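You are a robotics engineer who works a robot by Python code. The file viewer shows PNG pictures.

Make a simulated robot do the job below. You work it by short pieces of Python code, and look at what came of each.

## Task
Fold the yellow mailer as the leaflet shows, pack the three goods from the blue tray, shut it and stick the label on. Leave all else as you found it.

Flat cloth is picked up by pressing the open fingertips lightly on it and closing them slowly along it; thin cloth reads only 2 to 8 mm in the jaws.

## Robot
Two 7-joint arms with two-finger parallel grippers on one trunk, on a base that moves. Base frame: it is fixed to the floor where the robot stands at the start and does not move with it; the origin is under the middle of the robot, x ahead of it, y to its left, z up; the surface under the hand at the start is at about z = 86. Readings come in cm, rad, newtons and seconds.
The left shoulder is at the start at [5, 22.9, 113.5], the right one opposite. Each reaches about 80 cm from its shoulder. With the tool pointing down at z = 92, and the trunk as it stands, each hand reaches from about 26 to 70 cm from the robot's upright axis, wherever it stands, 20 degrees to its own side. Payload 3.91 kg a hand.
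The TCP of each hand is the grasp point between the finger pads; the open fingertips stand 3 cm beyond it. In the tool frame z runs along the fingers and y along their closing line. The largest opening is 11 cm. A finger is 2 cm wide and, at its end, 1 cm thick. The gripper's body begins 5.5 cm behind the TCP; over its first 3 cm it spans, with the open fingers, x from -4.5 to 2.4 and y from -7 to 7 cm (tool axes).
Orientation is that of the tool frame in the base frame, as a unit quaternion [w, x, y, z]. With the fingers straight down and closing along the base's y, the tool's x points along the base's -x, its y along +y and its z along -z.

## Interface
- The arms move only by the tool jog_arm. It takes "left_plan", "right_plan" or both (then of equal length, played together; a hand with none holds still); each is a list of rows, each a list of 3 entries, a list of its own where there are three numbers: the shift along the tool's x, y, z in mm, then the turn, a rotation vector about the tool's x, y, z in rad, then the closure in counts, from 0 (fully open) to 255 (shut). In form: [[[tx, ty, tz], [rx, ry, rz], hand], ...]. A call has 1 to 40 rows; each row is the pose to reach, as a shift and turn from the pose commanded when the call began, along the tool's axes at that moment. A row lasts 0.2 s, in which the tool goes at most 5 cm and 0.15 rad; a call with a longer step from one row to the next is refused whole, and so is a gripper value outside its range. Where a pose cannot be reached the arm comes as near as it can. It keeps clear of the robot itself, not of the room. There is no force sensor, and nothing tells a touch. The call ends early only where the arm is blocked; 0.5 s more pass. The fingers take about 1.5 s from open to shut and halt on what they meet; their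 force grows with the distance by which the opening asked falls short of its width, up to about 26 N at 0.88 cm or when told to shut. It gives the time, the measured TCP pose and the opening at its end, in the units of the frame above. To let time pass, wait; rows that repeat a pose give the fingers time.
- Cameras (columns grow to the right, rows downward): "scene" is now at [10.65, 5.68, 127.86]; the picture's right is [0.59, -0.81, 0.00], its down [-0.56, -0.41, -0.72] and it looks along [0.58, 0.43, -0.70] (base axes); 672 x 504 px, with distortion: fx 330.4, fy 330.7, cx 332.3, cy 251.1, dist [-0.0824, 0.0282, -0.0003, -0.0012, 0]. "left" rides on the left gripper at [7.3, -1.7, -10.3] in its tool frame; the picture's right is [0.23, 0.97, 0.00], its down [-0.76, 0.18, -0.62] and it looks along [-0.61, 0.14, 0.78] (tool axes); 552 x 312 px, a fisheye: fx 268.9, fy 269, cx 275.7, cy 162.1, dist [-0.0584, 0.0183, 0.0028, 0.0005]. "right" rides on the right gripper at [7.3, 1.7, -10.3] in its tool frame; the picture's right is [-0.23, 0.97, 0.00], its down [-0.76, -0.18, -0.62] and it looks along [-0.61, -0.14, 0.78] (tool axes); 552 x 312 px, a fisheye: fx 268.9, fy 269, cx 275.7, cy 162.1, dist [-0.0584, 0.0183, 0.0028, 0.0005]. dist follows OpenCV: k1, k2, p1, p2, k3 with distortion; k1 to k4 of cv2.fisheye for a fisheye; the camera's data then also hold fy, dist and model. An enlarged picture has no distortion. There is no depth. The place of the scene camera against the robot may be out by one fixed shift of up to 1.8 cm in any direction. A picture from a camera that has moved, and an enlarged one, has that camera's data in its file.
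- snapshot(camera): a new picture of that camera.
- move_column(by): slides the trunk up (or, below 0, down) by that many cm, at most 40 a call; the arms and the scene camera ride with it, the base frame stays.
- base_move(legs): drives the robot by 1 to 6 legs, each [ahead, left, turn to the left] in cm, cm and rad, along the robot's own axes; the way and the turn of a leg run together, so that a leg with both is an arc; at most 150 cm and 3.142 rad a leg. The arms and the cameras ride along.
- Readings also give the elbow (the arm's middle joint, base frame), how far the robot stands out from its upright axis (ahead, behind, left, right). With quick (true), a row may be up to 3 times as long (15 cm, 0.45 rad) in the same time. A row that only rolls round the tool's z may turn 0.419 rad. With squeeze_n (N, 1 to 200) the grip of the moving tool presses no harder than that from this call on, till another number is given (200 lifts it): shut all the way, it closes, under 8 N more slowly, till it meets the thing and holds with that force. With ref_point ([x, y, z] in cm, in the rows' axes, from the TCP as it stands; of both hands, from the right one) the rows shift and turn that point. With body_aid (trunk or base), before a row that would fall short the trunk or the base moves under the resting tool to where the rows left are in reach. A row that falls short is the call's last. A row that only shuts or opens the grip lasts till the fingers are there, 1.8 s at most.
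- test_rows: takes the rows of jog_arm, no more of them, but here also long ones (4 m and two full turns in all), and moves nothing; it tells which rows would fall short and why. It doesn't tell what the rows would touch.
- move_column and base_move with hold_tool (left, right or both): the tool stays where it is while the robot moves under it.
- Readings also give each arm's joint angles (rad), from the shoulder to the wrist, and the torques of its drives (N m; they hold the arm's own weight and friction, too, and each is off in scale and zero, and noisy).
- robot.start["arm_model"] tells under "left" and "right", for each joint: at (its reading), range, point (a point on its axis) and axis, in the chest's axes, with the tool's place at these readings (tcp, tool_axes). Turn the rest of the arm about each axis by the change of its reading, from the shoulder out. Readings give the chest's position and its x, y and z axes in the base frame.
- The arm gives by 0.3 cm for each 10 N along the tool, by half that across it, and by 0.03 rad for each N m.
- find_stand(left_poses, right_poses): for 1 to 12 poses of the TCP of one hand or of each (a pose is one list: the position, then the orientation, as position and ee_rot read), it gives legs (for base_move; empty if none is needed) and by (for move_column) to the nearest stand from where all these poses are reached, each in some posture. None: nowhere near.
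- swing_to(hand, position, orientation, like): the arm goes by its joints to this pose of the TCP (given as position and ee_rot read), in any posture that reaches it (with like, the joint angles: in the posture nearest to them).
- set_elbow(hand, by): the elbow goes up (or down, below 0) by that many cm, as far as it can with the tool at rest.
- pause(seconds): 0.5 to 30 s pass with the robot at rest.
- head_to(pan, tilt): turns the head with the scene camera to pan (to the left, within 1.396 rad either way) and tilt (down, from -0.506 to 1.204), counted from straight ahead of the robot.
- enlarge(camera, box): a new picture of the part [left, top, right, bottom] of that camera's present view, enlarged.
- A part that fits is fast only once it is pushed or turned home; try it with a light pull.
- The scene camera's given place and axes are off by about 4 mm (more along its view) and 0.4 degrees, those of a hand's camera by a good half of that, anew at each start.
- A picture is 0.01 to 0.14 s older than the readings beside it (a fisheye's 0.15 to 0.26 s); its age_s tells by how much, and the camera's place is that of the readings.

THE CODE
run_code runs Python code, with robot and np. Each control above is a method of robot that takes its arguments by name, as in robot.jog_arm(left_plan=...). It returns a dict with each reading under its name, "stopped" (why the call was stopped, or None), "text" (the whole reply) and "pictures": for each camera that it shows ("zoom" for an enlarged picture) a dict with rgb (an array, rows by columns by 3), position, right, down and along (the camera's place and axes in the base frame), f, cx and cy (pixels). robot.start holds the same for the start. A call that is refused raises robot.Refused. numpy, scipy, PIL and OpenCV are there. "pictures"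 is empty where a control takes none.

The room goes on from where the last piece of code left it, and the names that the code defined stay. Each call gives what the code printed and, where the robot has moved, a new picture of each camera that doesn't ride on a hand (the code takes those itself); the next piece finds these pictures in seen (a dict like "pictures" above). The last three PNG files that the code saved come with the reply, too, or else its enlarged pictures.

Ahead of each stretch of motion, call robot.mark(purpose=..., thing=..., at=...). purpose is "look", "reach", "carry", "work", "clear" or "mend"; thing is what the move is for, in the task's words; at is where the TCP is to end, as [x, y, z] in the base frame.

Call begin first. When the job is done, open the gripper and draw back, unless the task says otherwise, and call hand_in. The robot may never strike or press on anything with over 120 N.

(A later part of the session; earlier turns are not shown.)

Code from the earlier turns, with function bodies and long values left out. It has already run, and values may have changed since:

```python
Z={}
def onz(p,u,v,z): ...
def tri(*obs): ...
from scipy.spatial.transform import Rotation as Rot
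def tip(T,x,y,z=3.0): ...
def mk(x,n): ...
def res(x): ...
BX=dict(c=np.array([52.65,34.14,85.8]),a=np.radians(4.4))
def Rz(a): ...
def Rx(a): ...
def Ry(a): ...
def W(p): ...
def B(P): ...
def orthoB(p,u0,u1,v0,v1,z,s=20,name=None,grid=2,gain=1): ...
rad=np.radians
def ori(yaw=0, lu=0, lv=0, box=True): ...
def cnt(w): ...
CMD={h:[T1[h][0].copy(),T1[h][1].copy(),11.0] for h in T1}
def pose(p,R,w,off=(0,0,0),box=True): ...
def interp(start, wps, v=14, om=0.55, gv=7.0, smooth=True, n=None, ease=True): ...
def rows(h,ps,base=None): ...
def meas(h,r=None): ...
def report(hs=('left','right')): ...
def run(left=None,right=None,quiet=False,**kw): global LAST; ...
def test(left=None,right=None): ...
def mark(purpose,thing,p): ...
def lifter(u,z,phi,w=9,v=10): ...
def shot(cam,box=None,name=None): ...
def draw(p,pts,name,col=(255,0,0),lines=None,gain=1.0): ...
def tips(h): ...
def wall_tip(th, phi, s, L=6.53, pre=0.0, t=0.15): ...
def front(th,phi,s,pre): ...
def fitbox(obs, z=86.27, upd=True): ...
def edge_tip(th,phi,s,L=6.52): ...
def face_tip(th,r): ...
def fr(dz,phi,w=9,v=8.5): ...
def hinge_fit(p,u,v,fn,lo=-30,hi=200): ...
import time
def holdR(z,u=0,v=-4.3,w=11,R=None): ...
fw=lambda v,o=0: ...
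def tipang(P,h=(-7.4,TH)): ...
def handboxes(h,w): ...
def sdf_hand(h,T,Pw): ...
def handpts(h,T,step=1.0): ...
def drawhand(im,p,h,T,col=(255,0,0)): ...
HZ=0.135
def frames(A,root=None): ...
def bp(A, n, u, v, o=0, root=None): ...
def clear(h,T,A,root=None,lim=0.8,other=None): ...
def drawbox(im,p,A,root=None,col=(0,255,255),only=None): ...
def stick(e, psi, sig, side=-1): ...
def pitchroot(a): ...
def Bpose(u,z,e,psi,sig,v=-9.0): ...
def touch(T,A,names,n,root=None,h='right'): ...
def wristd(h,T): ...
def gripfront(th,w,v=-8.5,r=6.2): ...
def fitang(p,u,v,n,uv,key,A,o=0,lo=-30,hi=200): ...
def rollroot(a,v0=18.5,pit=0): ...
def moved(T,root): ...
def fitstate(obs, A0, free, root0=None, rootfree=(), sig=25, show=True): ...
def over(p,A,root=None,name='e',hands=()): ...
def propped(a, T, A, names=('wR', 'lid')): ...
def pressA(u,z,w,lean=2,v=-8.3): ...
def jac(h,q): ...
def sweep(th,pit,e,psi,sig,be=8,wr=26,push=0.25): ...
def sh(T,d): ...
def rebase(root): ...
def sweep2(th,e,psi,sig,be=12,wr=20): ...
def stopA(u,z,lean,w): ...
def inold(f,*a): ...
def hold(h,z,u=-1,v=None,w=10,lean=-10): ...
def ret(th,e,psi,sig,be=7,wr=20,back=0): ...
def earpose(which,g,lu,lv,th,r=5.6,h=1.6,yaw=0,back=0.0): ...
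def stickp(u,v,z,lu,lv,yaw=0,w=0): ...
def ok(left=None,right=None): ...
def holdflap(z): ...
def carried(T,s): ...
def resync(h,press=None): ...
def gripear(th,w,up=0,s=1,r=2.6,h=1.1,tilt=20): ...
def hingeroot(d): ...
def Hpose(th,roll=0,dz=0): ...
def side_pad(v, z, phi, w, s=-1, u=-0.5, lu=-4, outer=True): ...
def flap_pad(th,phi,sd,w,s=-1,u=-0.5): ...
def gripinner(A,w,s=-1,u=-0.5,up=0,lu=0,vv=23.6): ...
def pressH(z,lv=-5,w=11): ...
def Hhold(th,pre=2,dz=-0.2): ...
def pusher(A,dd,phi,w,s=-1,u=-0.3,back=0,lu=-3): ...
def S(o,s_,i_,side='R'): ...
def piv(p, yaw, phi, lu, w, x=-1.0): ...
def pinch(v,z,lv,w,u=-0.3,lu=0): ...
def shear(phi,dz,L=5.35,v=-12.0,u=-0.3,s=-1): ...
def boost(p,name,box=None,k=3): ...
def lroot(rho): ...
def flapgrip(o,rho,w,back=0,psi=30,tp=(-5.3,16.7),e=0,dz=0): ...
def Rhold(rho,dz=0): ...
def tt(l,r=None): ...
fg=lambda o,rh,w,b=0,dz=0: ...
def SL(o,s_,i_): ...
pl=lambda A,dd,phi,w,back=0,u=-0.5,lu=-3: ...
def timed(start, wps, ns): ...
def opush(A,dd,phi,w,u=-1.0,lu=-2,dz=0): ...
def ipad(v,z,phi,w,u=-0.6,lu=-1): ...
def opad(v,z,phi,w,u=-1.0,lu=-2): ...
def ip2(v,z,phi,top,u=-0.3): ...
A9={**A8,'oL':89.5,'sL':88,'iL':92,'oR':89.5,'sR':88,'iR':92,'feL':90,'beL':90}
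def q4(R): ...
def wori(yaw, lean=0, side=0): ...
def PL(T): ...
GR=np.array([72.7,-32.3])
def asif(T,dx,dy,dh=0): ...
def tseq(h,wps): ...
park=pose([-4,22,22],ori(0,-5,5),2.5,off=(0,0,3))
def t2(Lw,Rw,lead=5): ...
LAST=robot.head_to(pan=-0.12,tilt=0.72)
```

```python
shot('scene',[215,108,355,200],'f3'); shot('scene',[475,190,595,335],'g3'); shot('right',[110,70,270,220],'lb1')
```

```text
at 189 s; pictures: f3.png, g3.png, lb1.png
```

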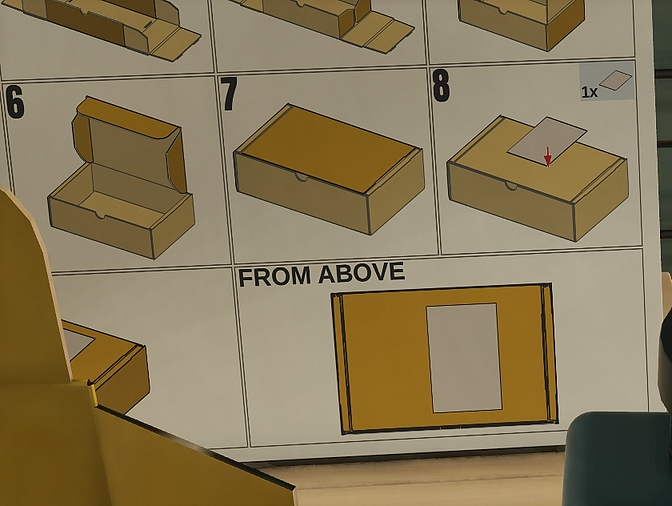

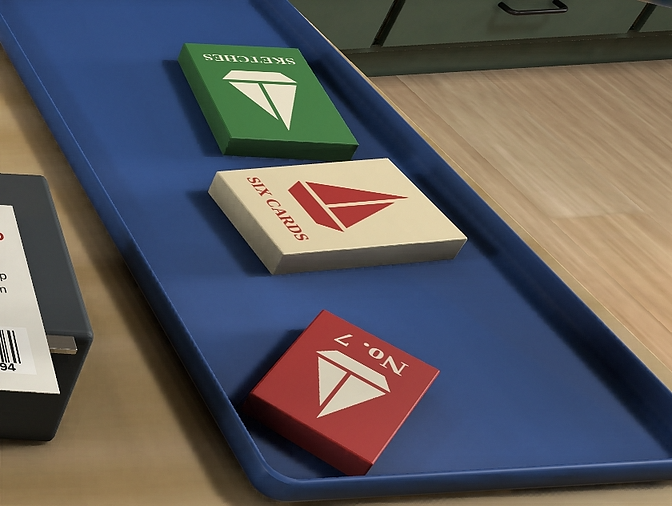

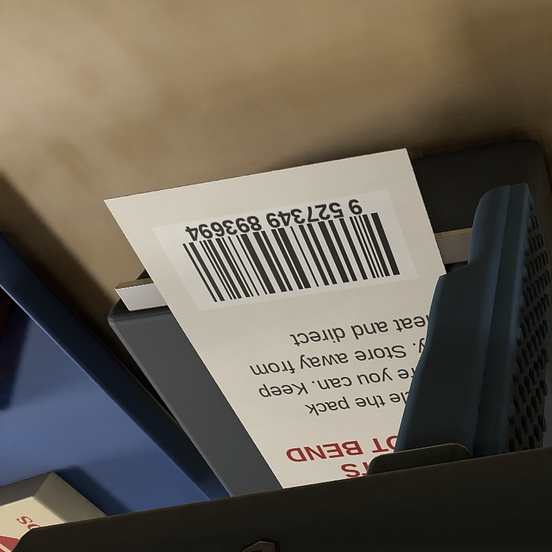

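```python
shot('scene',[372,230,477,325],'lb2'); shot('right',[40,110,140,250],'g4'); shot('scene',[40,125,290,390],'s1')
```

```text
at 189 s; pictures: lb2.png, g4.png, s1.png
```

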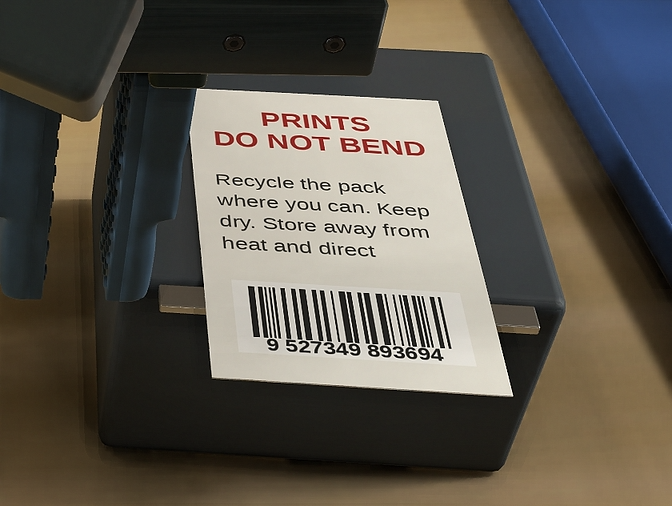

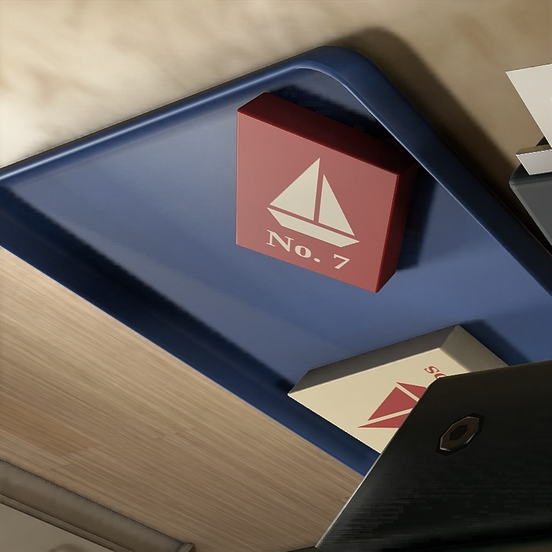

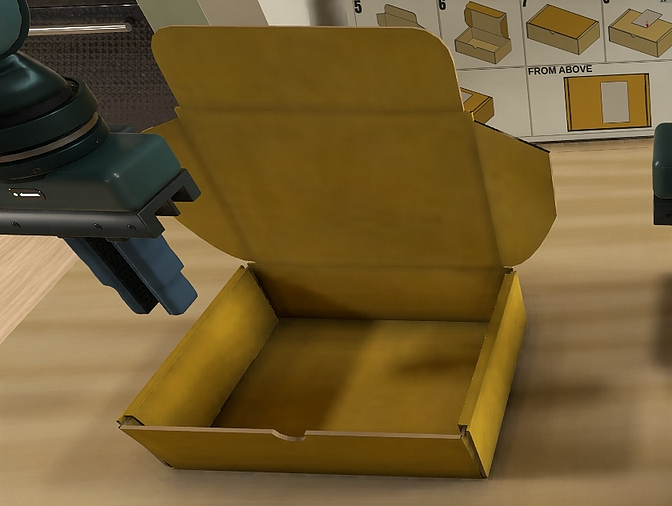

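```python
g3,g4=Z['g3'],Z['g4']
print('red'); RP=[]
for a,b,c in [((324,309),(376,292),(367,316)),((440,371),(236,246),(499,341)),((372,462),(237,111),(490,454)),((249,394),(399,174),(345,423))]:
    X,e=tri((g3,*a),(g4,*b)); print(X.round(2),np.round(e,2),onz(g3,*a,88.0).round(2),onz(g4,*b,88.0).round(2)); RP.append(X)
for a,b in [((467,238),(288,394)),((282,255),(441,344)),((273,275),(459,324))]:
    X,e=tri((g3,*a),(g4,*b)); print('cream',X.round(2),np.round(e,2))
print([onz(g3,*p,88.15).round(2) for p in [(217,171),(387,158),(467,238),(282,255)]])
print([onz(g3,*p,87.9).round(2) for p in [(184,43),(298,48),(358,144),(228,138)]])
for a,b in [((211,377),(406,149)),((512,396),(104,199)),((540,326),(115,288))]:
    X,e=tri((Z['lb2'],*a),(Z['lb1'],*b)); print('label',X.round(2),np.round(e,2))
print([onz(Z['lb2'],*p,93.4).round(2) for p in [(211,377),(512,396),(439,100),(160,307),(540,326),(160,286),(537,306)]])
```

```text
red
[ 54.53 -25.58  87.7 ] [0.02 0.02] [ 54.29 -25.31  88.  ] [ 54.34 -25.1   88.  ]
[ 50.18 -28.83  87.66] [0.06 0.06] [ 49.87 -28.41  88.  ] [ 50.11 -28.35  88.  ]
[ 45.54 -22.27  87.75] [0.01 0.01] [ 45.39 -22.06  88.  ] [ 45.5  -21.92  88.  ]
[ 49.85 -19.01  87.7 ] [0.04 0.04] [ 49.59 -18.73  88.  ] [ 49.78 -18.71  88.  ]
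cream [ 58.42 -36.04  87.9 ] [0.01 0.01]
cream [ 58.31 -25.48  87.84] [0.05 0.05]
cream [ 58.59 -25.83  86.14] [0.01 0.01]
[array([ 65.11, -25.39,  88.15]), array([ 65.1 , -35.77,  88.15]), array([ 58.2 , -35.75,  88.15]), array([ 58.09, -25.24,  88.15])]
[array([ 78.51, -30.3 ,  87.9 ]), array([ 77.04, -37.51,  87.9 ]), array([ 66.83, -35.2 ,  87.9 ]), array([ 68.28, -27.86,  87.9 ])]
label [48.1   0.52 93.33] [0.01 0.01]
label [46.56 -6.92 93.4 ] [0. 0.]
label [48.73 -8.58 93.4 ] [0.02 0.02]
[array([48.05,  0.55, 93.4 ]), array([46.55, -6.91, 93.4 ]), array([57.9 , -9.31, 93.4 ]), array([50.57,  1.26, 93.4 ]), array([48.75, -8.6 , 93.4 ]), array([51.33,  1.07, 93.4 ]), array([49.44, -8.81, 93.4 ])]
at 189 s; pictures: none, as the robot has not moved
```

```python
print('rim top',[onz(g3,*p,87.9).round(1) for p in [(300,12),(400,112),(660,385)]],'floor edge',[onz(g3,*p,86.3).round(1) for p in [(300,45),(400,160),(610,400)]])
GR=np.array([73.06,-33.05]); CR=np.array([61.88,-30.8]); RD=np.array([50.03,-23.92])
def gw(c,yaw,z,w,lean=0,back=0): return pose([c[0],c[1],z],wori(yaw,lean),w,off=(0,0,3+back),box=False)
park=pose([-3,21,17],ori(0,-5,5),1.5,off=(0,0,3))
l=interp(CMD['left'],[park],v=14)
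r=interp(CMD['right'],[gw([57,-10],-11,98.0,5,9),gw([67,-28],-13,96.5,8.8,18),gw(GR,-13,86.9,9,20,5)],v=20)
for T in r: 
    c=clear('right',T,A9,None,1.5)
    if c: print(B(T[0]).round(1),c)
ok(l,r); mark('reach','green pack',r[-1]); run(l,r); time.sleep(0.5)
shot('right',None,'r1'); shot('right',[170,10,400,200],'r2')
```

```text
rim top [array([ 81.3, -40.2,  87.9]), array([ 69.5, -39.7,  87.9]), array([ 48. , -38.1,  87.9])] floor edge [array([ 79.6, -39.9,  86.3]), array([ 66.9, -38.7,  86.3]), array([ 48.5, -37.1,  86.3])]
12 every row is in reach
["left joints allow a turn about the tool's z of: [3.142, -2.618]", "right joints allow a turn about the tool's z of: [5.76, -0.175]"]
left box [-3.04 21.19 19.96] err(box) [ 0.22 -0.07 -0.02] rot err [0.001 0.004 0.002] w 1.45 q [2.025, 1.262, -1.763, 1.67, 1.796, -1.693, 0.267] elbow [23.38, 66.82, 117.62] tq [9.74, -4.08, 5.74, -0.5, 0.12, 0.06, 0.02]
right box [ 27.92 -62.46   8.49] err(box) [-0.06  0.12  0.07] rot err [ 0.001 -0.001  0.003] w 9.01 q [1.52, 0.915, -1.503, 0.993, -1.721, 1.244, -2.817] elbow [33.96, -31.34, 112.39] tq [17.78, -0.05, 4.42, 0.18, -0.16, -0.52, 0.13]
t 191.9 chest [8.35, 14.8, 113.25]
at 192 s; pictures: scene, r1.png, r2.png
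```

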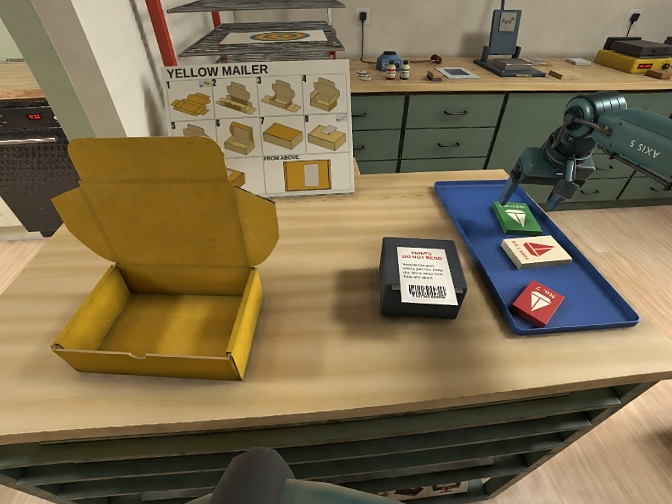

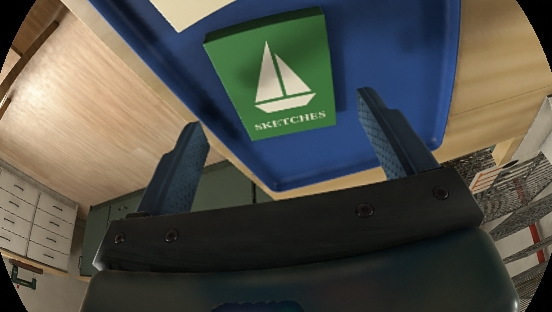

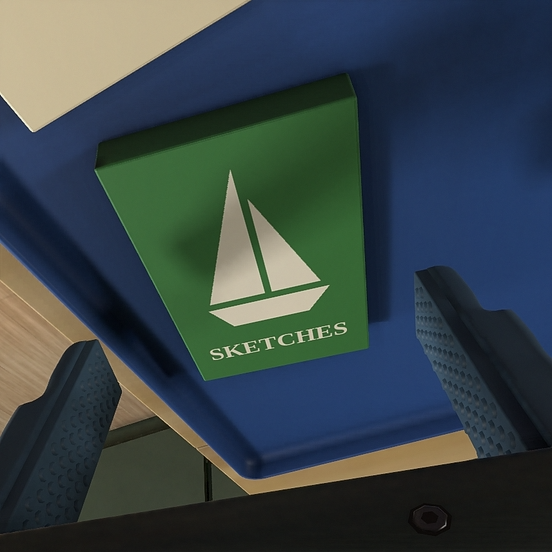

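```python
p=Z['r2']; Q=[]
for a,b in [((184,43),(368,348)),((298,48),(206,380)),((358,144),(96,168)),((228,138),(357,97))]:
    X,e=tri((g3,*a),(p,*b)); Q.append(X); print(X.round(2),np.round(e,2))
Q=np.array(Q); GR=Q.mean(0)[:2]; d=(Q[0]+Q[1]-Q[2]-Q[3])/2; print(GR,np.degrees(np.arctan2(d[1],d[0])),np.linalg.norm(d),np.linalg.norm(Q[0]-Q[1]),np.linalg.norm(Q[3]-Q[2]))
print('bottom',tri((g3,224,155),(p,348,72))[0].round(2),tri((g3,352,160),(p,98,145))[0].round(2))
print('rim inner',[onz(p,*q,87.8).round(1) for q in [(0,215),(130,365),(230,465)]],'floor',[onz(p,*q,86.3).round(1) for q in [(10,160),(170,370)]])
obs=[(Z['s1'],118,425,'front',-13.92,11.55,-HZ),(Z['s1'],460,433,'front',-13.92,-11.55,-HZ),(Z['s1'],484,477,'front',-7.4,-11.55,-HZ),(Z['s1'],174,468,'front',-7.4,11.55,-HZ),(Z['s1'],277,318,'base',7.32,11.05),(Z['s1'],177,107,'lid',28.5,10.6),(Z['s1'],470,114,'lid',28.5,-10.6),(Z['s1'],248,262,'back',14,11.55),(Z['s1'],512,268,'back',14,-11.55),(Z['s1'],550,151,'wR',26,-16.4),(Z['s1'],556,215,'wR',20.6,-16.4)]
A10,root10=fitstate(obs,A9,['front','back','lid','wR'],rootfree=range(6),sig=12); over(Z['s1'],A10,root10,'e1')
```

```text
[ 78.4  -30.17  88.07] [0.08 0.08]
[ 76.5  -36.95  88.38] [0.09 0.09]
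[ 66.91 -35.12  87.9 ] [0.11 0.11]
[ 68.52 -27.97  87.79] [0.08 0.08]
[ 72.584 -32.555] -11.661382208460052 9.950932102236633 7.045113428514946 7.331299588402297
bottom [ 68.37 -28.01  86.65] [ 66.87 -35.2   86.73]
rim inner [array([ 66.9, -38.6,  87.8]), array([ 74.7, -39.6,  87.8]), array([ 85.4, -40.3,  87.8])] floor [array([ 66.3, -37.9,  86.3]), array([ 77.5, -39.4,  86.3])]
{'front': 86.2, 'back': 84.3, 'lid': 2.7, 'wR': 11.4} root [-0.05  0.07 -0.21  0.41  0.6   0.84] res [0.2 2.1 2.3 1.  1.9 1.  1.4 1.  0.6 1.6 1.6]
at 192 s; pictures: e1.png
```

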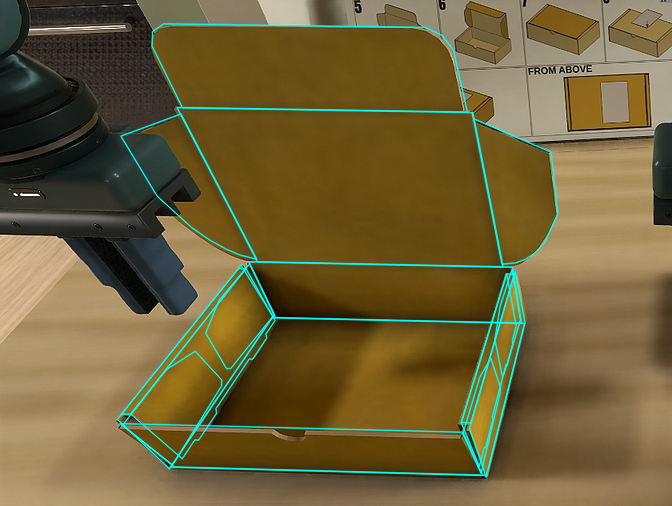

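```python
rebase((Rz(rad(0.7)),np.array([0.0,0.05,0])))
Q=np.array([onz(p,*b,87.7) for b in [(368,348),(206,380),(96,168),(357,97)]]); GR=Q.mean(0)[:2]; d=(Q[0]+Q[1]-Q[2]-Q[3])/2; yg=np.degrees(np.arctan2(d[1],d[0])); print(Q.round(2),GR,yg,np.linalg.norm(d),np.linalg.norm(Q[0]-Q[1]))
yg=-12.7
r=timed(CMD['right'],[gw(GR,yg,86.95,8.7,20,1.5),gw(GR,yg,86.95,8.6,20)],[2,2])
r+=[gw(GR,yg,86.95,0,20)]
ok(None,r); mark('reach','green pack',r[-1]); run(None,r,squeeze_n=15)
```

```text
BX [52.25 33.72 86.  ] -8.04
[[ 79.02 -30.22  87.7 ]
 [ 77.44 -37.4   87.7 ]
 [ 67.07 -35.14  87.7 ]
 [ 68.66 -27.93  87.7 ]] [ 73.049 -32.672] -12.348673863776394 10.613825838944734 7.349976727171632
5 every row is in reach
["right joints allow a turn about the tool's z of: [5.934, 0.0]"]
right box [ 28.81 -62.64   3.79] err(box) [-0.04  0.1   0.02] rot err [ 0.001 -0.001 -0.002] w 7.31 q [1.435, 0.827, -1.503, 0.843, -1.709, 1.147, -2.875] elbow [35.64, -29.42, 110.28] tq [17.65, 1.25, 3.55, 0.23, -0.01, -0.62, 0.14]
t 194.2 chest [8.35, 14.79, 113.24]
at 194 s; pictures: scene
```

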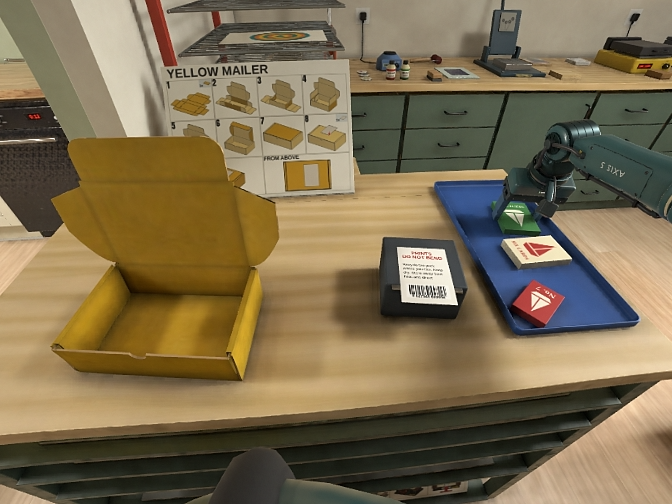

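```python
def gb(u,v,z,w,lean=0,yaw=0): return pose([u,v,z],ori(yaw,-lean,0),w,off=(0,0,3))
def packclear(T,half,lean,dz,A):
    # corners of the held pack against the box panels and the dispenser
    R=T[1]@Ry(rad(lean)) if False else None
r=interp(CMD['right'],[gw(GR,yg,89.5,0,20)+[12],gw([67,-24],-12,96,0,20),gw([55.5,-2],-10,97.2,0,20),gb(0.2,-13,10.3,0,20),gb(0.8,-3,8.0,0,20),gb(0.9,-1,3.0,0,20)+[14],gb(0.9,-1,0.8,0,20)+[6]],v=22)
for T in r:
    c=clear('right',[T[0],T[1],7.3],A10,None,1.2,other=CMD['left']); print(B(tip(T,0,0)).round(1),c)
ok(None,r)
```

```text
[ 29.9 -62.8   2. ] []
[ 29.8 -62.7   4.1] []
[ 28.1 -61.    6.6] []
[ 25.2 -58.    8.9] []
[ 22.6 -55.   10. ] []
[ 20.3 -52.2  10.4] []
[ 17.8 -49.3  10.6] []
[ 15.4 -46.2  10.9] []
[ 13. -43.  11.] []
[ 10.8 -39.7  11.1] []
[  8.9 -36.4  11.2] []
[  7.3 -33.   11.2] []
[  5.7 -29.5  11.1] []
[  4.1 -25.9  11. ] []
[  2.6 -22.2  10.9] []
[  1.4 -18.5  10.7] []
[  0.5 -14.9  10.4] []
[  0.1 -11.   10.1] []
[ 0.4 -6.6  9.3] []
[ 0.8 -3.3  8.2] []
[ 0.9 -1.9  6.3] []
[ 0.9 -1.1  3.7] []
[ 0.9 -1.   2.2] []
[ 0.9 -1.   1.1] ['base/f+ 0.5', 'base/f- 0.5', 'table 0.77']
[ 0.9 -1.   0.8] ['base/f+ 0.2', 'base/f- 0.2', 'table 0.46']
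25 every row is in reach
at 194 s; pictures: scene
```

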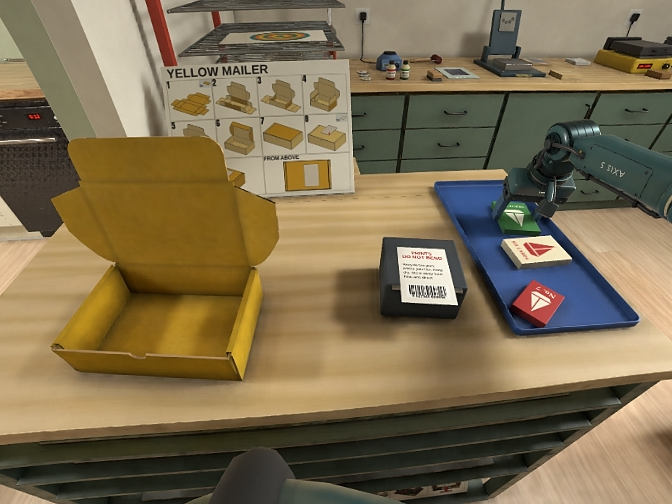

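```python
r=interp(CMD['right'],[gw(GR,yg,89.5,0,20)+[12],gw([66,-24],-12,96,0,20),gw([53,-2],-10,97.2,0,20),gb(-1.0,-13,10.3,0,20),gb(0.5,-3,8.0,0,20),gb(0.9,-1,3.0,0,20)+[14],gb(0.9,-1,0.8,0,20)+[6]],v=22)
ok(None,r); mark('carry','green pack',r[-1]); run(None,r); time.sleep(0.5)
shot('scene',[40,125,290,390],'s1'); shot('right',None,'r1')
```

```text
25 every row is in reach
["right joints allow a turn about the tool's z of: [4.363, -1.571]"]
right box [-0.09 -0.93  3.83] err(box) [0.03 0.07 0.21] rot err [-0.001  0.002 -0.002] w 7.31 q [1.527, -0.337, -1.703, 1.169, -1.911, 1.484, -1.449] elbow [41.72, 4.23, 111.65] tq [12.4, -0.47, 3.36, -0.2, 0.25, -0.49, 0.2]
t 199.5 chest [8.14, 14.81, 113.05]
at 200 s; pictures: scene, s1.png, r1.png
```

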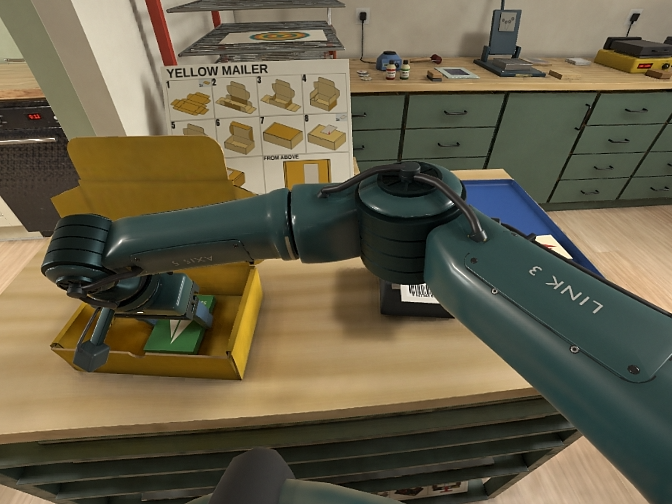

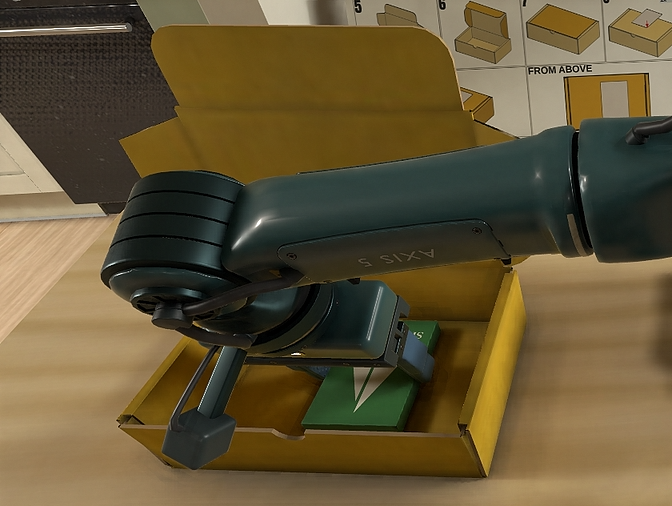

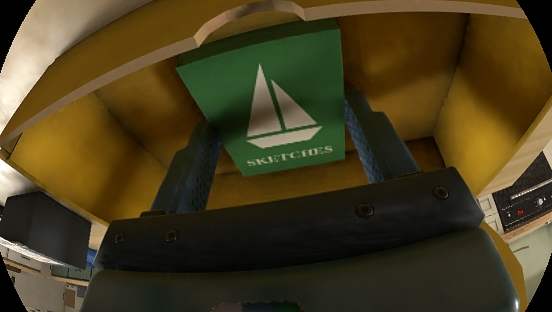

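```python
yc=-89.7
o1=gb(0.9,-1,1.05,8.6,20)
r=timed(CMD['right'],[o1],[2])+interp(o1,[gb(0.3,-1.5,5,8.7,19),gb(-1.0,-7,9.6,8.8,17,-3),gb(-2,-18,10.6,8.8,15,-18),gw([55,-8],-55,96.8,8.8,12),gw([60.8,-27],-86,94,8.8,10),gw(CR,yc,86.75,8.6,10,2.5),gw(CR,yc,86.75,8.4,10)+[7]],v=22,om=0.65)
for T in r:
    c=clear('right',T,A10,None,1.2,other=CMD['left'])
    if c: print(B(tip(T,0,0)).round(1),c)
r+=[gw(CR,yc,86.75,0,10)]
ok(None,r); mark('reach','cream pack',r[-1]); run(None,r); time.sleep(0.5)
shot('scene',[40,125,290,390],'s1'); shot('right',None,'r1')
```

```text
[ 0.9 -1.   0.9] ['base/f+ 0.3', 'base/f- 0.3', 'table 0.58']
[ 0.9 -1.   1. ] ['base/f+ 0.5', 'base/f- 0.5', 'table 0.71']
[ 18.6 -62.5   1. ] ['table 0.87']
[ 18.6 -62.5   0.8] ['table 0.58']
23 every row is in reach
["right joints allow a turn about the tool's z of: [4.363, -1.571]"]
right box [ 18.49 -61.81   3.65] err(box) [ 0.    0.21 -0.05] rot err [ 0.005 -0.002 -0.001] w 6.87 q [1.463, 0.976, -1.546, 1.225, -1.772, 1.531, -1.311] elbow [32.31, -32.64, 111.06] tq [16.01, 1.08, 5.05, 0.31, -0.14, -0.26, 0.05]
t 205.4 chest [8.37, 14.94, 112.87]
at 205 s; pictures: scene, s1.png, r1.png
```

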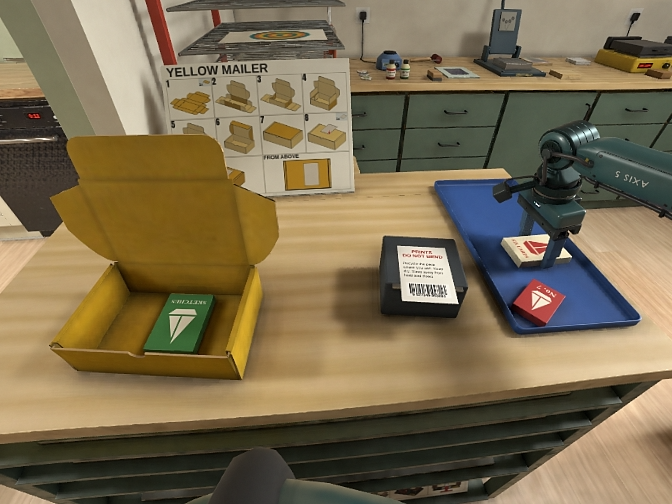

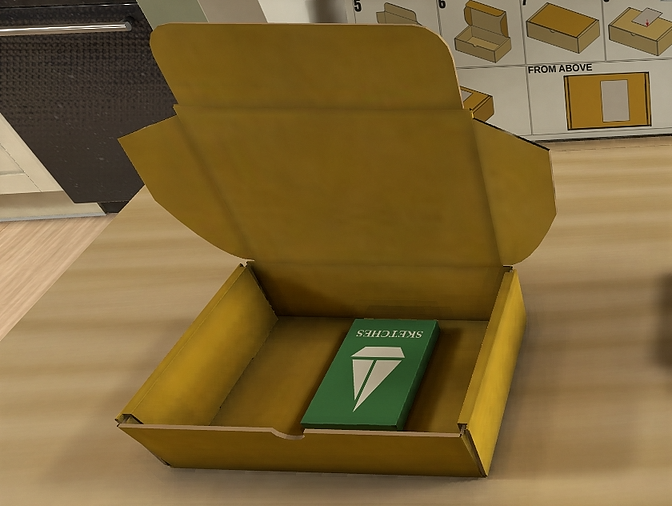

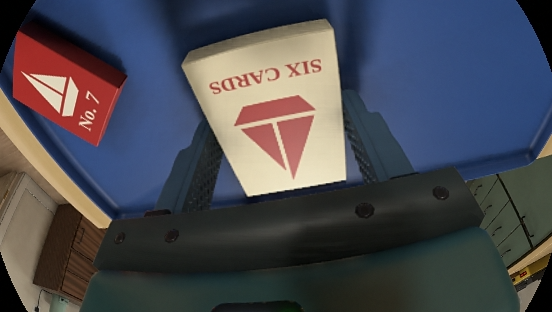

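```python
print('green',[B(onz(Z['s1'],*q,87.65)).round(1) for q in [(355,319),(436,320),(400,426),(302,423)]])
Q=np.array([onz(Z['r1'],*q,87.87) for q in [(182,66),(333,28),(346,181),(248,197)]]); print('cream',Q.round(1),Q.mean(0)[:2]-tip(meas('right'),0,0)[:2])
r=interp(CMD['right'],[gw(CR,yc,89.5,0,10)+[12],gw([59,-22],-76,95.5,0,10),gw([52,-3],-40,97.0,0,10),gb(-1.2,-14,10.3,0,10,-6),gb(0.5,-3,8.2,0,10),gb(0.9,-1,4.2,0,10)+[14],gb(0.9,-1,2.1,0,10)+[6]],v=22,om=0.65)
for T in r:
    c=clear('right',[T[0],T[1],6.9],A10,None,1.2,other=CMD['left'])
    if c: print(B(tip(T,0,0)).round(1),c)
ok(None,r); mark('carry','cream pack',r[-1]); run(None,r); time.sleep(0.5)
shot('scene',[40,125,290,390],'s1'); shot('right',None,'r1')
```

```text
green [array([5.7, 2.7, 1.7]), array([ 5.8, -4.6,  1.7]), array([-4.7, -5. ,  1.7]), array([-4.7,  2.5,  1.7])]
cream [[ 58.4 -25.7  87.9]
 [ 65.2 -25.6  87.9]
 [ 65.3 -36.3  87.9]
 [ 58.3 -36.3  87.9]] [-0.121 -0.384]
24 every row is in reach
["right joints allow a turn about the tool's z of: [4.712, -1.396]"]
right box [ 0.32 -0.78  5.13] err(box) [-0.06  0.22  0.08] rot err [-0.    -0.     0.004] w 6.86 q [1.518, -0.333, -1.621, 1.054, -1.772, 1.513, -1.6] elbow [42.1, 4.21, 111.54] tq [15.97, 0.78, 4.57, 0.25, -0.35, -0.45, 0.2]
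t 210.5 chest [8.29, 14.91, 113.01]
at 211 s; pictures: scene, s1.png, r1.png
```

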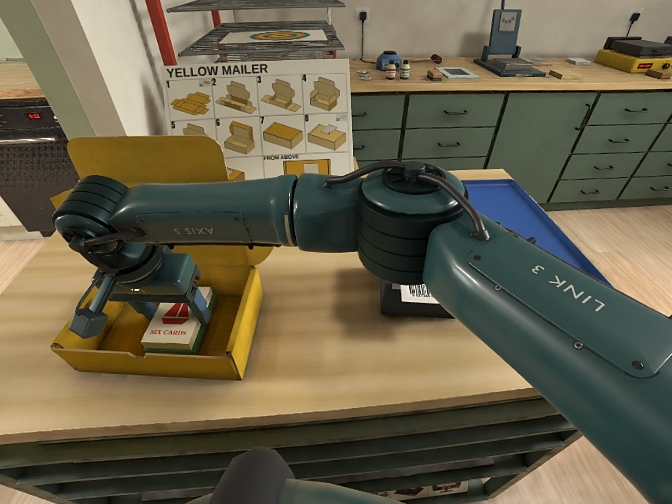

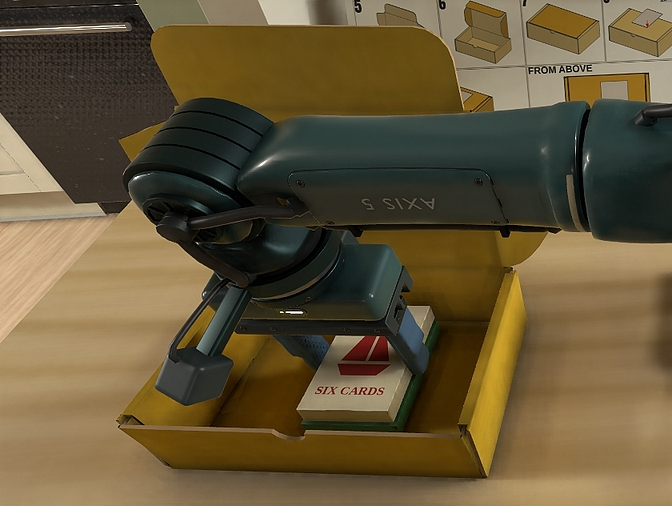

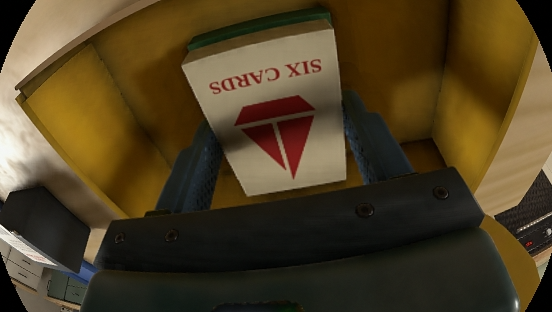

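```python
yr=-54.7
o1=gb(0.9,-0.85,2.25,8.0,10)
r=timed(CMD['right'],[o1],[2])+interp(o1,[gb(0.5,-1.3,5.8,8.0,10),gb(-1.0,-7,9.6,7.8,10,-3),gb(-2.5,-18,10.6,7.4,10,-14),gw([49,-6],-38,97.2,7.0,10),gw([49.3,-20],-52,94.5,6.9,10),gw(RD,yr,86.75,6.8,10,2.5),gw(RD,yr,86.75,6.7,10)+[7]],v=22,om=0.65)
for T in r:
    c=clear('right',T,A10,None,1.2,other=CMD['left'])
    if c: print(B(tip(T,0,0)).round(1),c)
r+=[gw(RD,yr,86.75,0,10)]
ok(None,r); mark('reach','red pack',r[-1]); run(None,r); time.sleep(0.5)
shot('scene',[40,125,290,390],'s1'); shot('right',None,'r1')
```

```text
[  5.8 -57.4   1. ] ['table 0.86']
[  5.9 -57.4   0.8] ['table 0.58']
21 every row is in reach
["right joints allow a turn about the tool's z of: [4.538, -1.396]"]
right box [  5.56 -56.84   3.8 ] err(box) [0.06 0.16 0.1 ] rot err [-0.001  0.003 -0.003] w 5.42 q [1.353, 1.314, -1.48, 1.969, -1.841, 1.496, -1.506] elbow [22.99, -37.41, 111.18] tq [10.09, 1.5, 5.42, 0.48, -0.13, -0.31, 0.11]
t 216.0 chest [8.32, 14.88, 113.34]
at 216 s; pictures: scene, s1.png, r1.png
```

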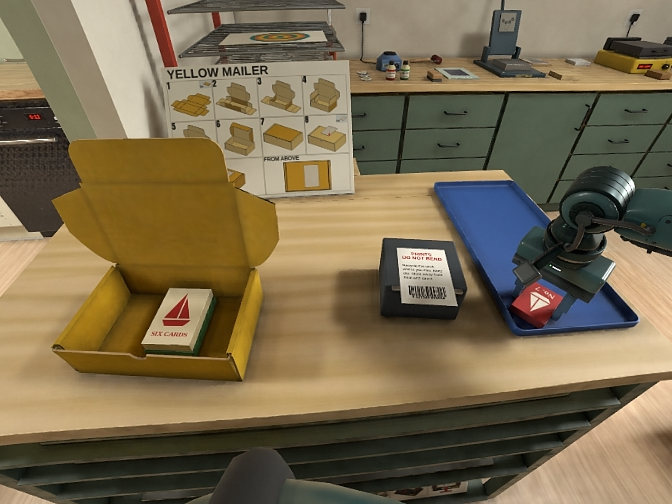

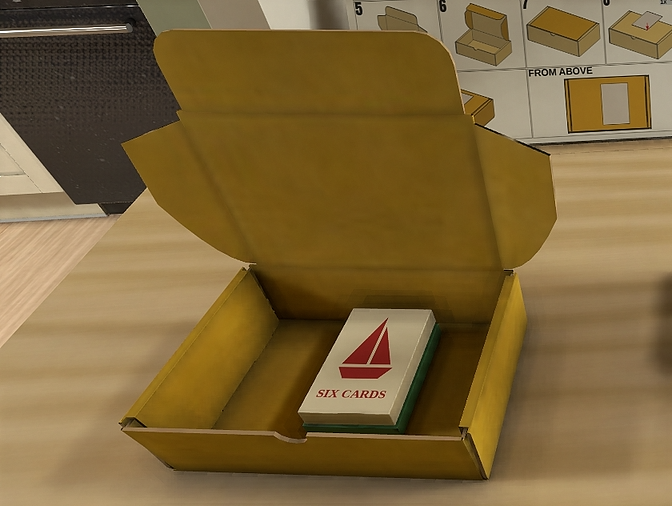

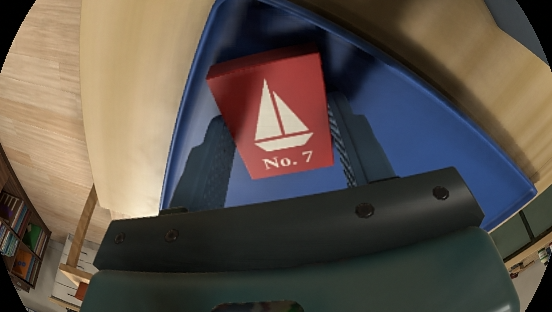

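```python
r=interp(CMD['right'],[gw(RD,yr,89.8,0,10)+[12],gw([49.6,-18],-48,95.6,0,10),gw([49,-2],-28,97.2,0,10),gb(-1.2,-14,10.2,0,10,-4),gb(0.6,-3.5,8.4,0,10),gb(0.9,-1,5.6,0,10)+[14],gb(0.9,-1,3.8,0,10)+[6]],v=22,om=0.65)
for T in r:
    c=clear('right',[T[0],T[1],5.4],A10,None,1.2,other=CMD['left'])
    if c: print(B(tip(T,0,0)).round(1),c)
ok(None,r); mark('carry','red pack',r[-1]); run(None,r); time.sleep(0.5)
shot('scene',[40,125,290,390],'s1'); shot('right',None,'r1'); shot('left',None,'l1')
```

```text
19 every row is in reach
["right joints allow a turn about the tool's z of: [4.712, -1.396]"]
right box [ 0.36 -0.78  7.34] err(box) [-0.02  0.22  0.59] rot err [ 0.001 -0.004 -0.008] w 5.42 q [1.541, -0.335, -1.585, 1.056, -1.772, 1.548, -1.595] elbow [42.19, 4.39, 112.48] tq [10.73, -0.44, 2.38, 0.59, 0.63, -0.54, 0.25]
t 220.1 chest [8.21, 14.72, 113.35]
at 220 s; pictures: scene, s1.png, r1.png, l1.png
```

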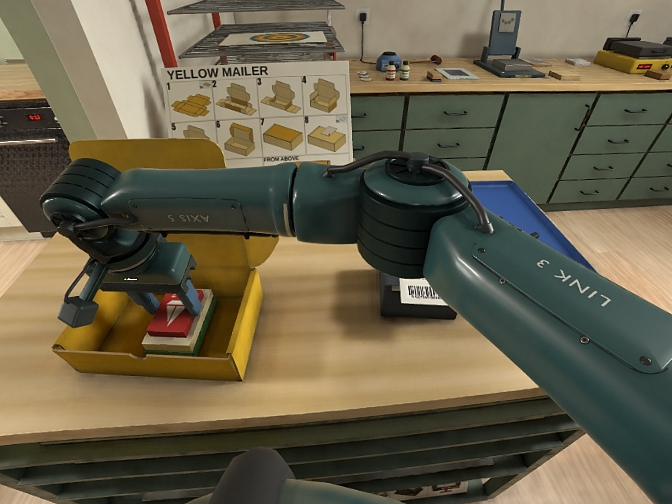

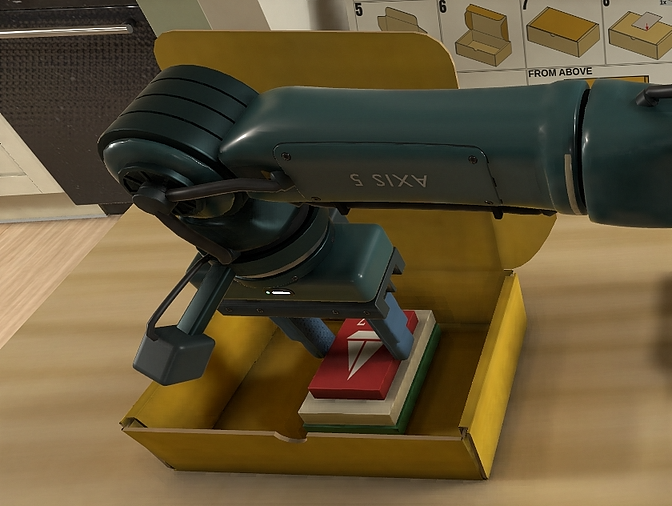

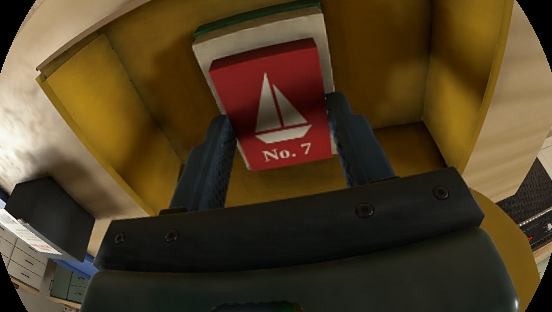

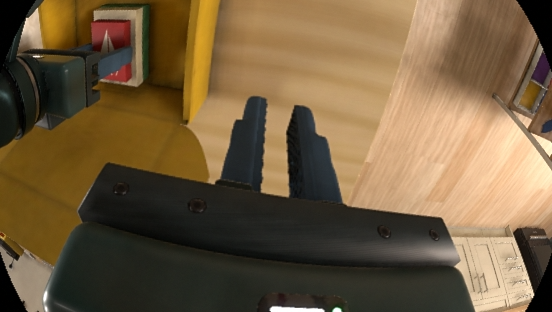

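```python
AL={**A10,'back':85,'front':85.5,'lid':2,'wR':10,'wL':-1,'flap':0}
def inpanel(A,n,tp,zdir,xdir,w,back=0,root=None):
    # pose with the fingertips at tp (flat blank), fingers along zdir, camera toward xdir, carried by panel n
    z=np.array([*zdir,0.]); x=np.array([*xdir,0.]); R=Rz(BX['a'])@np.array([x,np.cross(z,x),z]).T
    return moved(pose([tp[0],tp[1],HZ],R,w,off=(0,0,3+back)),frames(A,root)[n])
def wingg(A,s,w,back=0,e=48,r=8.3,d=1.5):
    e=rad(e); return inpanel(A,'wL' if s>0 else 'wR',(14+r,s*(10.7+d)),(-np.sin(e),-s*np.cos(e)),(np.cos(e),-s*np.sin(e)),w,back)
def flapg(A,s,w,back=0,e=55,v=5.0,d=1.6,cam=1):
    e=rad(e); return inpanel(A,'flap',(28.5+d,s*v),(-np.sin(e),-s*np.cos(e)),(cam*np.cos(e),-cam*s*np.sin(e)),w,back)
def WA(th,lid=2,back=85,flap=55): return {**AL,'wL':th,'wR':th,'lid':lid,'back':back,'flap':flap}
for A in (WA(0),WA(50),WA(96),WA(94,20,88),WA(93,42,90)):
    print(A['wL'],A['lid'],clear('left',wingg(A,1,0.27),A,None,1.5,other=wingg(A,-1,0.27)),B(wingg(A,1,0)[0]).round(1))
for f in (0,50,108):
    A={**AL,'flap':f}; print('flap',f,clear('left',flapg(A,1,0.27),A,None,1.5),B(flapg(A,1,0)[0]).round(1))
```

```text
0 2 ['lid/f+ 0.6', 'lid/f- 0.6', 'wL/f+ 0.0', 'wL/f- -0.0'] [ 8.6 14.2 17.2]
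50 2 ['lid/f+ 0.6', 'lid/f- 0.6', 'wL/f+ 0.0', 'wL/f- -0.0'] [ 5.9 13.  17.3]
96 2 ['lid/f+ 0.5', 'lid/f- 0.6', 'flap/rail 1.4', 'flap/body 1.3', 'wL/f+ 0.0', 'wL/f- -0.0'] [ 5.1 10.3 17.4]
94 20 ['lid/f+ 0.6', 'lid/f- 0.6', 'wL/f+ 0.0', 'wL/f- -0.0'] [ 1.1 10.5 15.6]
93 42 ['lid/f+ 0.6', 'lid/f- 0.6', 'wL/f+ 0.0', 'wL/f- -0.0'] [-2.2 10.5 12.2]
flap 0 ['lid/f+ 0.9', 'lid/f- 0.9', 'flap/f+ 0.0', 'flap/f- -0.0'] [ 9.   6.7 25.2]
flap 50 ['lid/f+ 0.9', 'lid/f- 0.9', 'flap/f+ 0.0', 'flap/f- -0.0'] [ 5.8  6.7 23.9]
flap 108 ['lid/f+ 0.5', 'lid/f- 0.9', 'flap/f+ -0.0', 'flap/f- -0.0'] [ 4.9  6.7 20.1]
at 220 s; pictures: none, as the robot has not moved
```

```python
def tlong(Lw,Rw):
    # waypoints of both hands in step; long rows are allowed in a test
    pl={h:p for h,p in(('left',Lw),('right',Rw)) if p}
    return robot.test_rows(**{h+'_plan':rows(h,p) for h,p in pl.items()})['text']
def dense(start,wps,k=2):
    out=[]; a=start
    for b in wps:
        for j in range(1,k+1):
            f=j/k; R=a[1]@Rot.from_rotvec(Rot.from_matrix(a[1].T@b[1]).as_rotvec()*f).as_matrix(); out.append([a[0]+(b[0]-a[0])*f,R,b[2]])
        a=b
    return out
FA=lambda f:{**AL,'flap':f}
Rup=gb(-2,-14,14,3,10,-30)
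for cam in (1,-1):
  for dx,dy in [(0,0),(-6,0),(-6,10),(-6,18),(0,18),(-10,14)]:
    Lw=[flapg(FA(0),1,2,6,cam=cam),flapg(FA(0),1,0,cam=cam),flapg(FA(55),1,0,cam=cam),flapg(FA(108),1,0,cam=cam),flapg(FA(70),1,2,7,cam=cam),wingg(WA(0),1,2,7),wingg(WA(0),1,0),wingg(WA(48),1,0),wingg(WA(96),1,0),wingg(WA(94,20,88),1,0),wingg(WA(93,42,90),1,0),wingg(WA(93,42,90),1,2,7)]
    Rw=[Rup]*4+[pose([5,-20,22],ori(-70,0,-25),2),wingg(WA(0),-1,2,7),wingg(WA(0),-1,0),wingg(WA(48),-1,0),wingg(WA(96),-1,0),wingg(WA(94,20,88),-1,0),wingg(WA(93,42,90),-1,0),wingg(WA(93,42,90),-1,2,7)]
    Lw=dense(CMD['left'],[asif(T,dx,dy) for T in Lw],3); Rw=dense(CMD['right'],[asif(T,dx,dy) for T in Rw],3)
    try: s=tlong(Lw,Rw)
    except Exception as ex: s='REF '+str(ex)
    import re
    print(cam,dx,dy,re.sub(r'; with body_aid[^)]*','',s.replace(' (1 is at the shoulder)',''))[:420])
```

```text
1 0 0 left hand would fall short: row 35, 36 (row 35: joint 4 at its end; short by 1.7 cm and 0.0 rad; the last pose is in reach with the trunk moved by 5.0 cm)
right hand would fall short: row 27, 28, 29, 30, 31, 32, 33, 34, 35, 36 (row 27: joint 7 at its end; short by 0.3 cm and 1.693 rad; the last pose is in reach with the trunk moved by 10.0 cm)
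1 -6 0 left hand would fall short: row 3, 4, 18, 19, 20, 21 (row 3: joint 6 at its end; short by 3.2 cm and 0.227 rad; another posture of the arm reaches the last pose)
right hand would fall short: row 27, 28, 29, 30, 31, 32, 33, 34, 35, 36 (row 27: joint 7 at its end; short by 0.3 cm and 1.99 rad; another posture of the arm reaches the last pose)
1 -6 10 left hand would fall short: row 18, 36 (row 18: the arm is stretched; short by 0.3 cm and 0.017 rad; the last pose is in reach with the trunk moved by 5.0 cm)
right hand would fall short: row 27, 28, 29, 30, 31, 32, 33, 34, 35, 36 (row 27: joint 7 at its end; short by 0.3 cm and 1.885 rad; another posture of the arm reaches the last pose)
1 -6 18 right hand would fall short: row 27, 28, 29, 30, 31, 32, 33, 34, 35, 36 (row 27: joint 7 at its end; short by 0.3 cm and 1.92 rad; another posture of the arm reaches the last pose)
1 0 18 left hand would fall short: row 26, 27, 35, 36 (row 26: joint 6, 7 at its end; short by 1.2 cm and 0.332 rad; the last pose is in reach with the trunk moved by 5.0 cm)
right hand would fall short: row 27, 28, 29, 30, 31, 32, 33, 34, 35, 36 (row 27: joint 7 at its end; short by 0.3 cm and 1.693 rad; the last pose is in reach with the trunk moved by 10.0 cm)
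1 -10 14 left hand would fall short: row 3, 4, 5, 6, 18, 19, 20, 21 (row 3: joint 6 at its end; short by 7.1 cm and 0.332 rad; the last pose is in reach with the trunk moved by 5.0 cm)
right hand would fall short: row 27, 28, 29, 30, 31, 32, 33, 34, 35, 36 (row 27: joint 7 at its end; short by 0.3 cm and 2.077 rad; another posture of the arm reaches the last pose)
-1 0 0 left hand would fall short: row 26, 27, 35, 36 (row 26: joint 3, 7 at its end; short by 1.0 cm and 0.314 rad; the last pose is in reach with the trunk moved by 5.0 cm)
right hand would fall short: row 27, 28, 29, 30, 31, 32, 33, 34, 35, 36 (row 27: joint 7 at its end; short by 0.3 cm and 1.693 rad; the last pose is in reach with the trunk moved by 10.0 cm)
-1 -6 0 left hand would fall short: row 3, 4, 17, 18, 19, 20, 21, 26, 27 (row 3: joint 6 at its end; short by 1.6 cm and 0.105 rad; another posture of the arm reaches the last pose)
right hand would fall short: row 27, 28, 29, 30, 31, 32, 33, 34, 35, 36 (row 27: joint 7 at its end; short by 0.3 cm and 1.99 rad; another posture of the arm reaches the last pose)
-1 -6 10 left hand would fall short: row 18, 36 (row 18: the arm is stretched; short by 0.7 cm and 0.122 rad; the last pose is in reach with the trunk moved by 5.0 cm)
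right hand would fall short: row 27, 28, 29, 30, 31, 32, 33, 34, 35, 36 (row 27: joint 7 at its end; short by 0.3 cm and 1.885 rad; another posture of the arm reaches the last pose)
-1 -6 18 right hand would fall short: row 27, 28, 29, 30, 31, 32, 33, 34, 35, 36 (row 27: joint 7 at its end; short by 0.3 cm and 1.92 rad; another posture of the arm reaches the last pose)
-1 0 18 left hand would fall short: row 26, 27, 35, 36 (row 26: joint 6, 7 at its end; short by 1.2 cm and 0.332 rad; the last pose is in reach with the trunk moved by 5.0 cm)
right hand would fall short: row 27, 28, 29, 30, 31, 32, 33, 34, 35, 36 (row 27: joint 7 at its end; short by 0.3 cm and 1.693 rad; the last pose is in reach with the trunk moved by 10.0 cm)
-1 -10 14 left hand would fall short: row 3, 4, 5, 6, 17, 18, 19, 20, 21 (row 3: joint 4 at its end; short by 4.1 cm and 0.192 rad; the last pose is in reach with the trunk moved by 5.0 cm)
right hand would fall short: row 27, 28, 29, 30, 31, 32, 33, 34, 35, 36 (row 27: joint 7 at its end; short by 0.3 cm and 2.077 rad; another posture of the arm reaches the last pose)
at 220 s; pictures: scene
```

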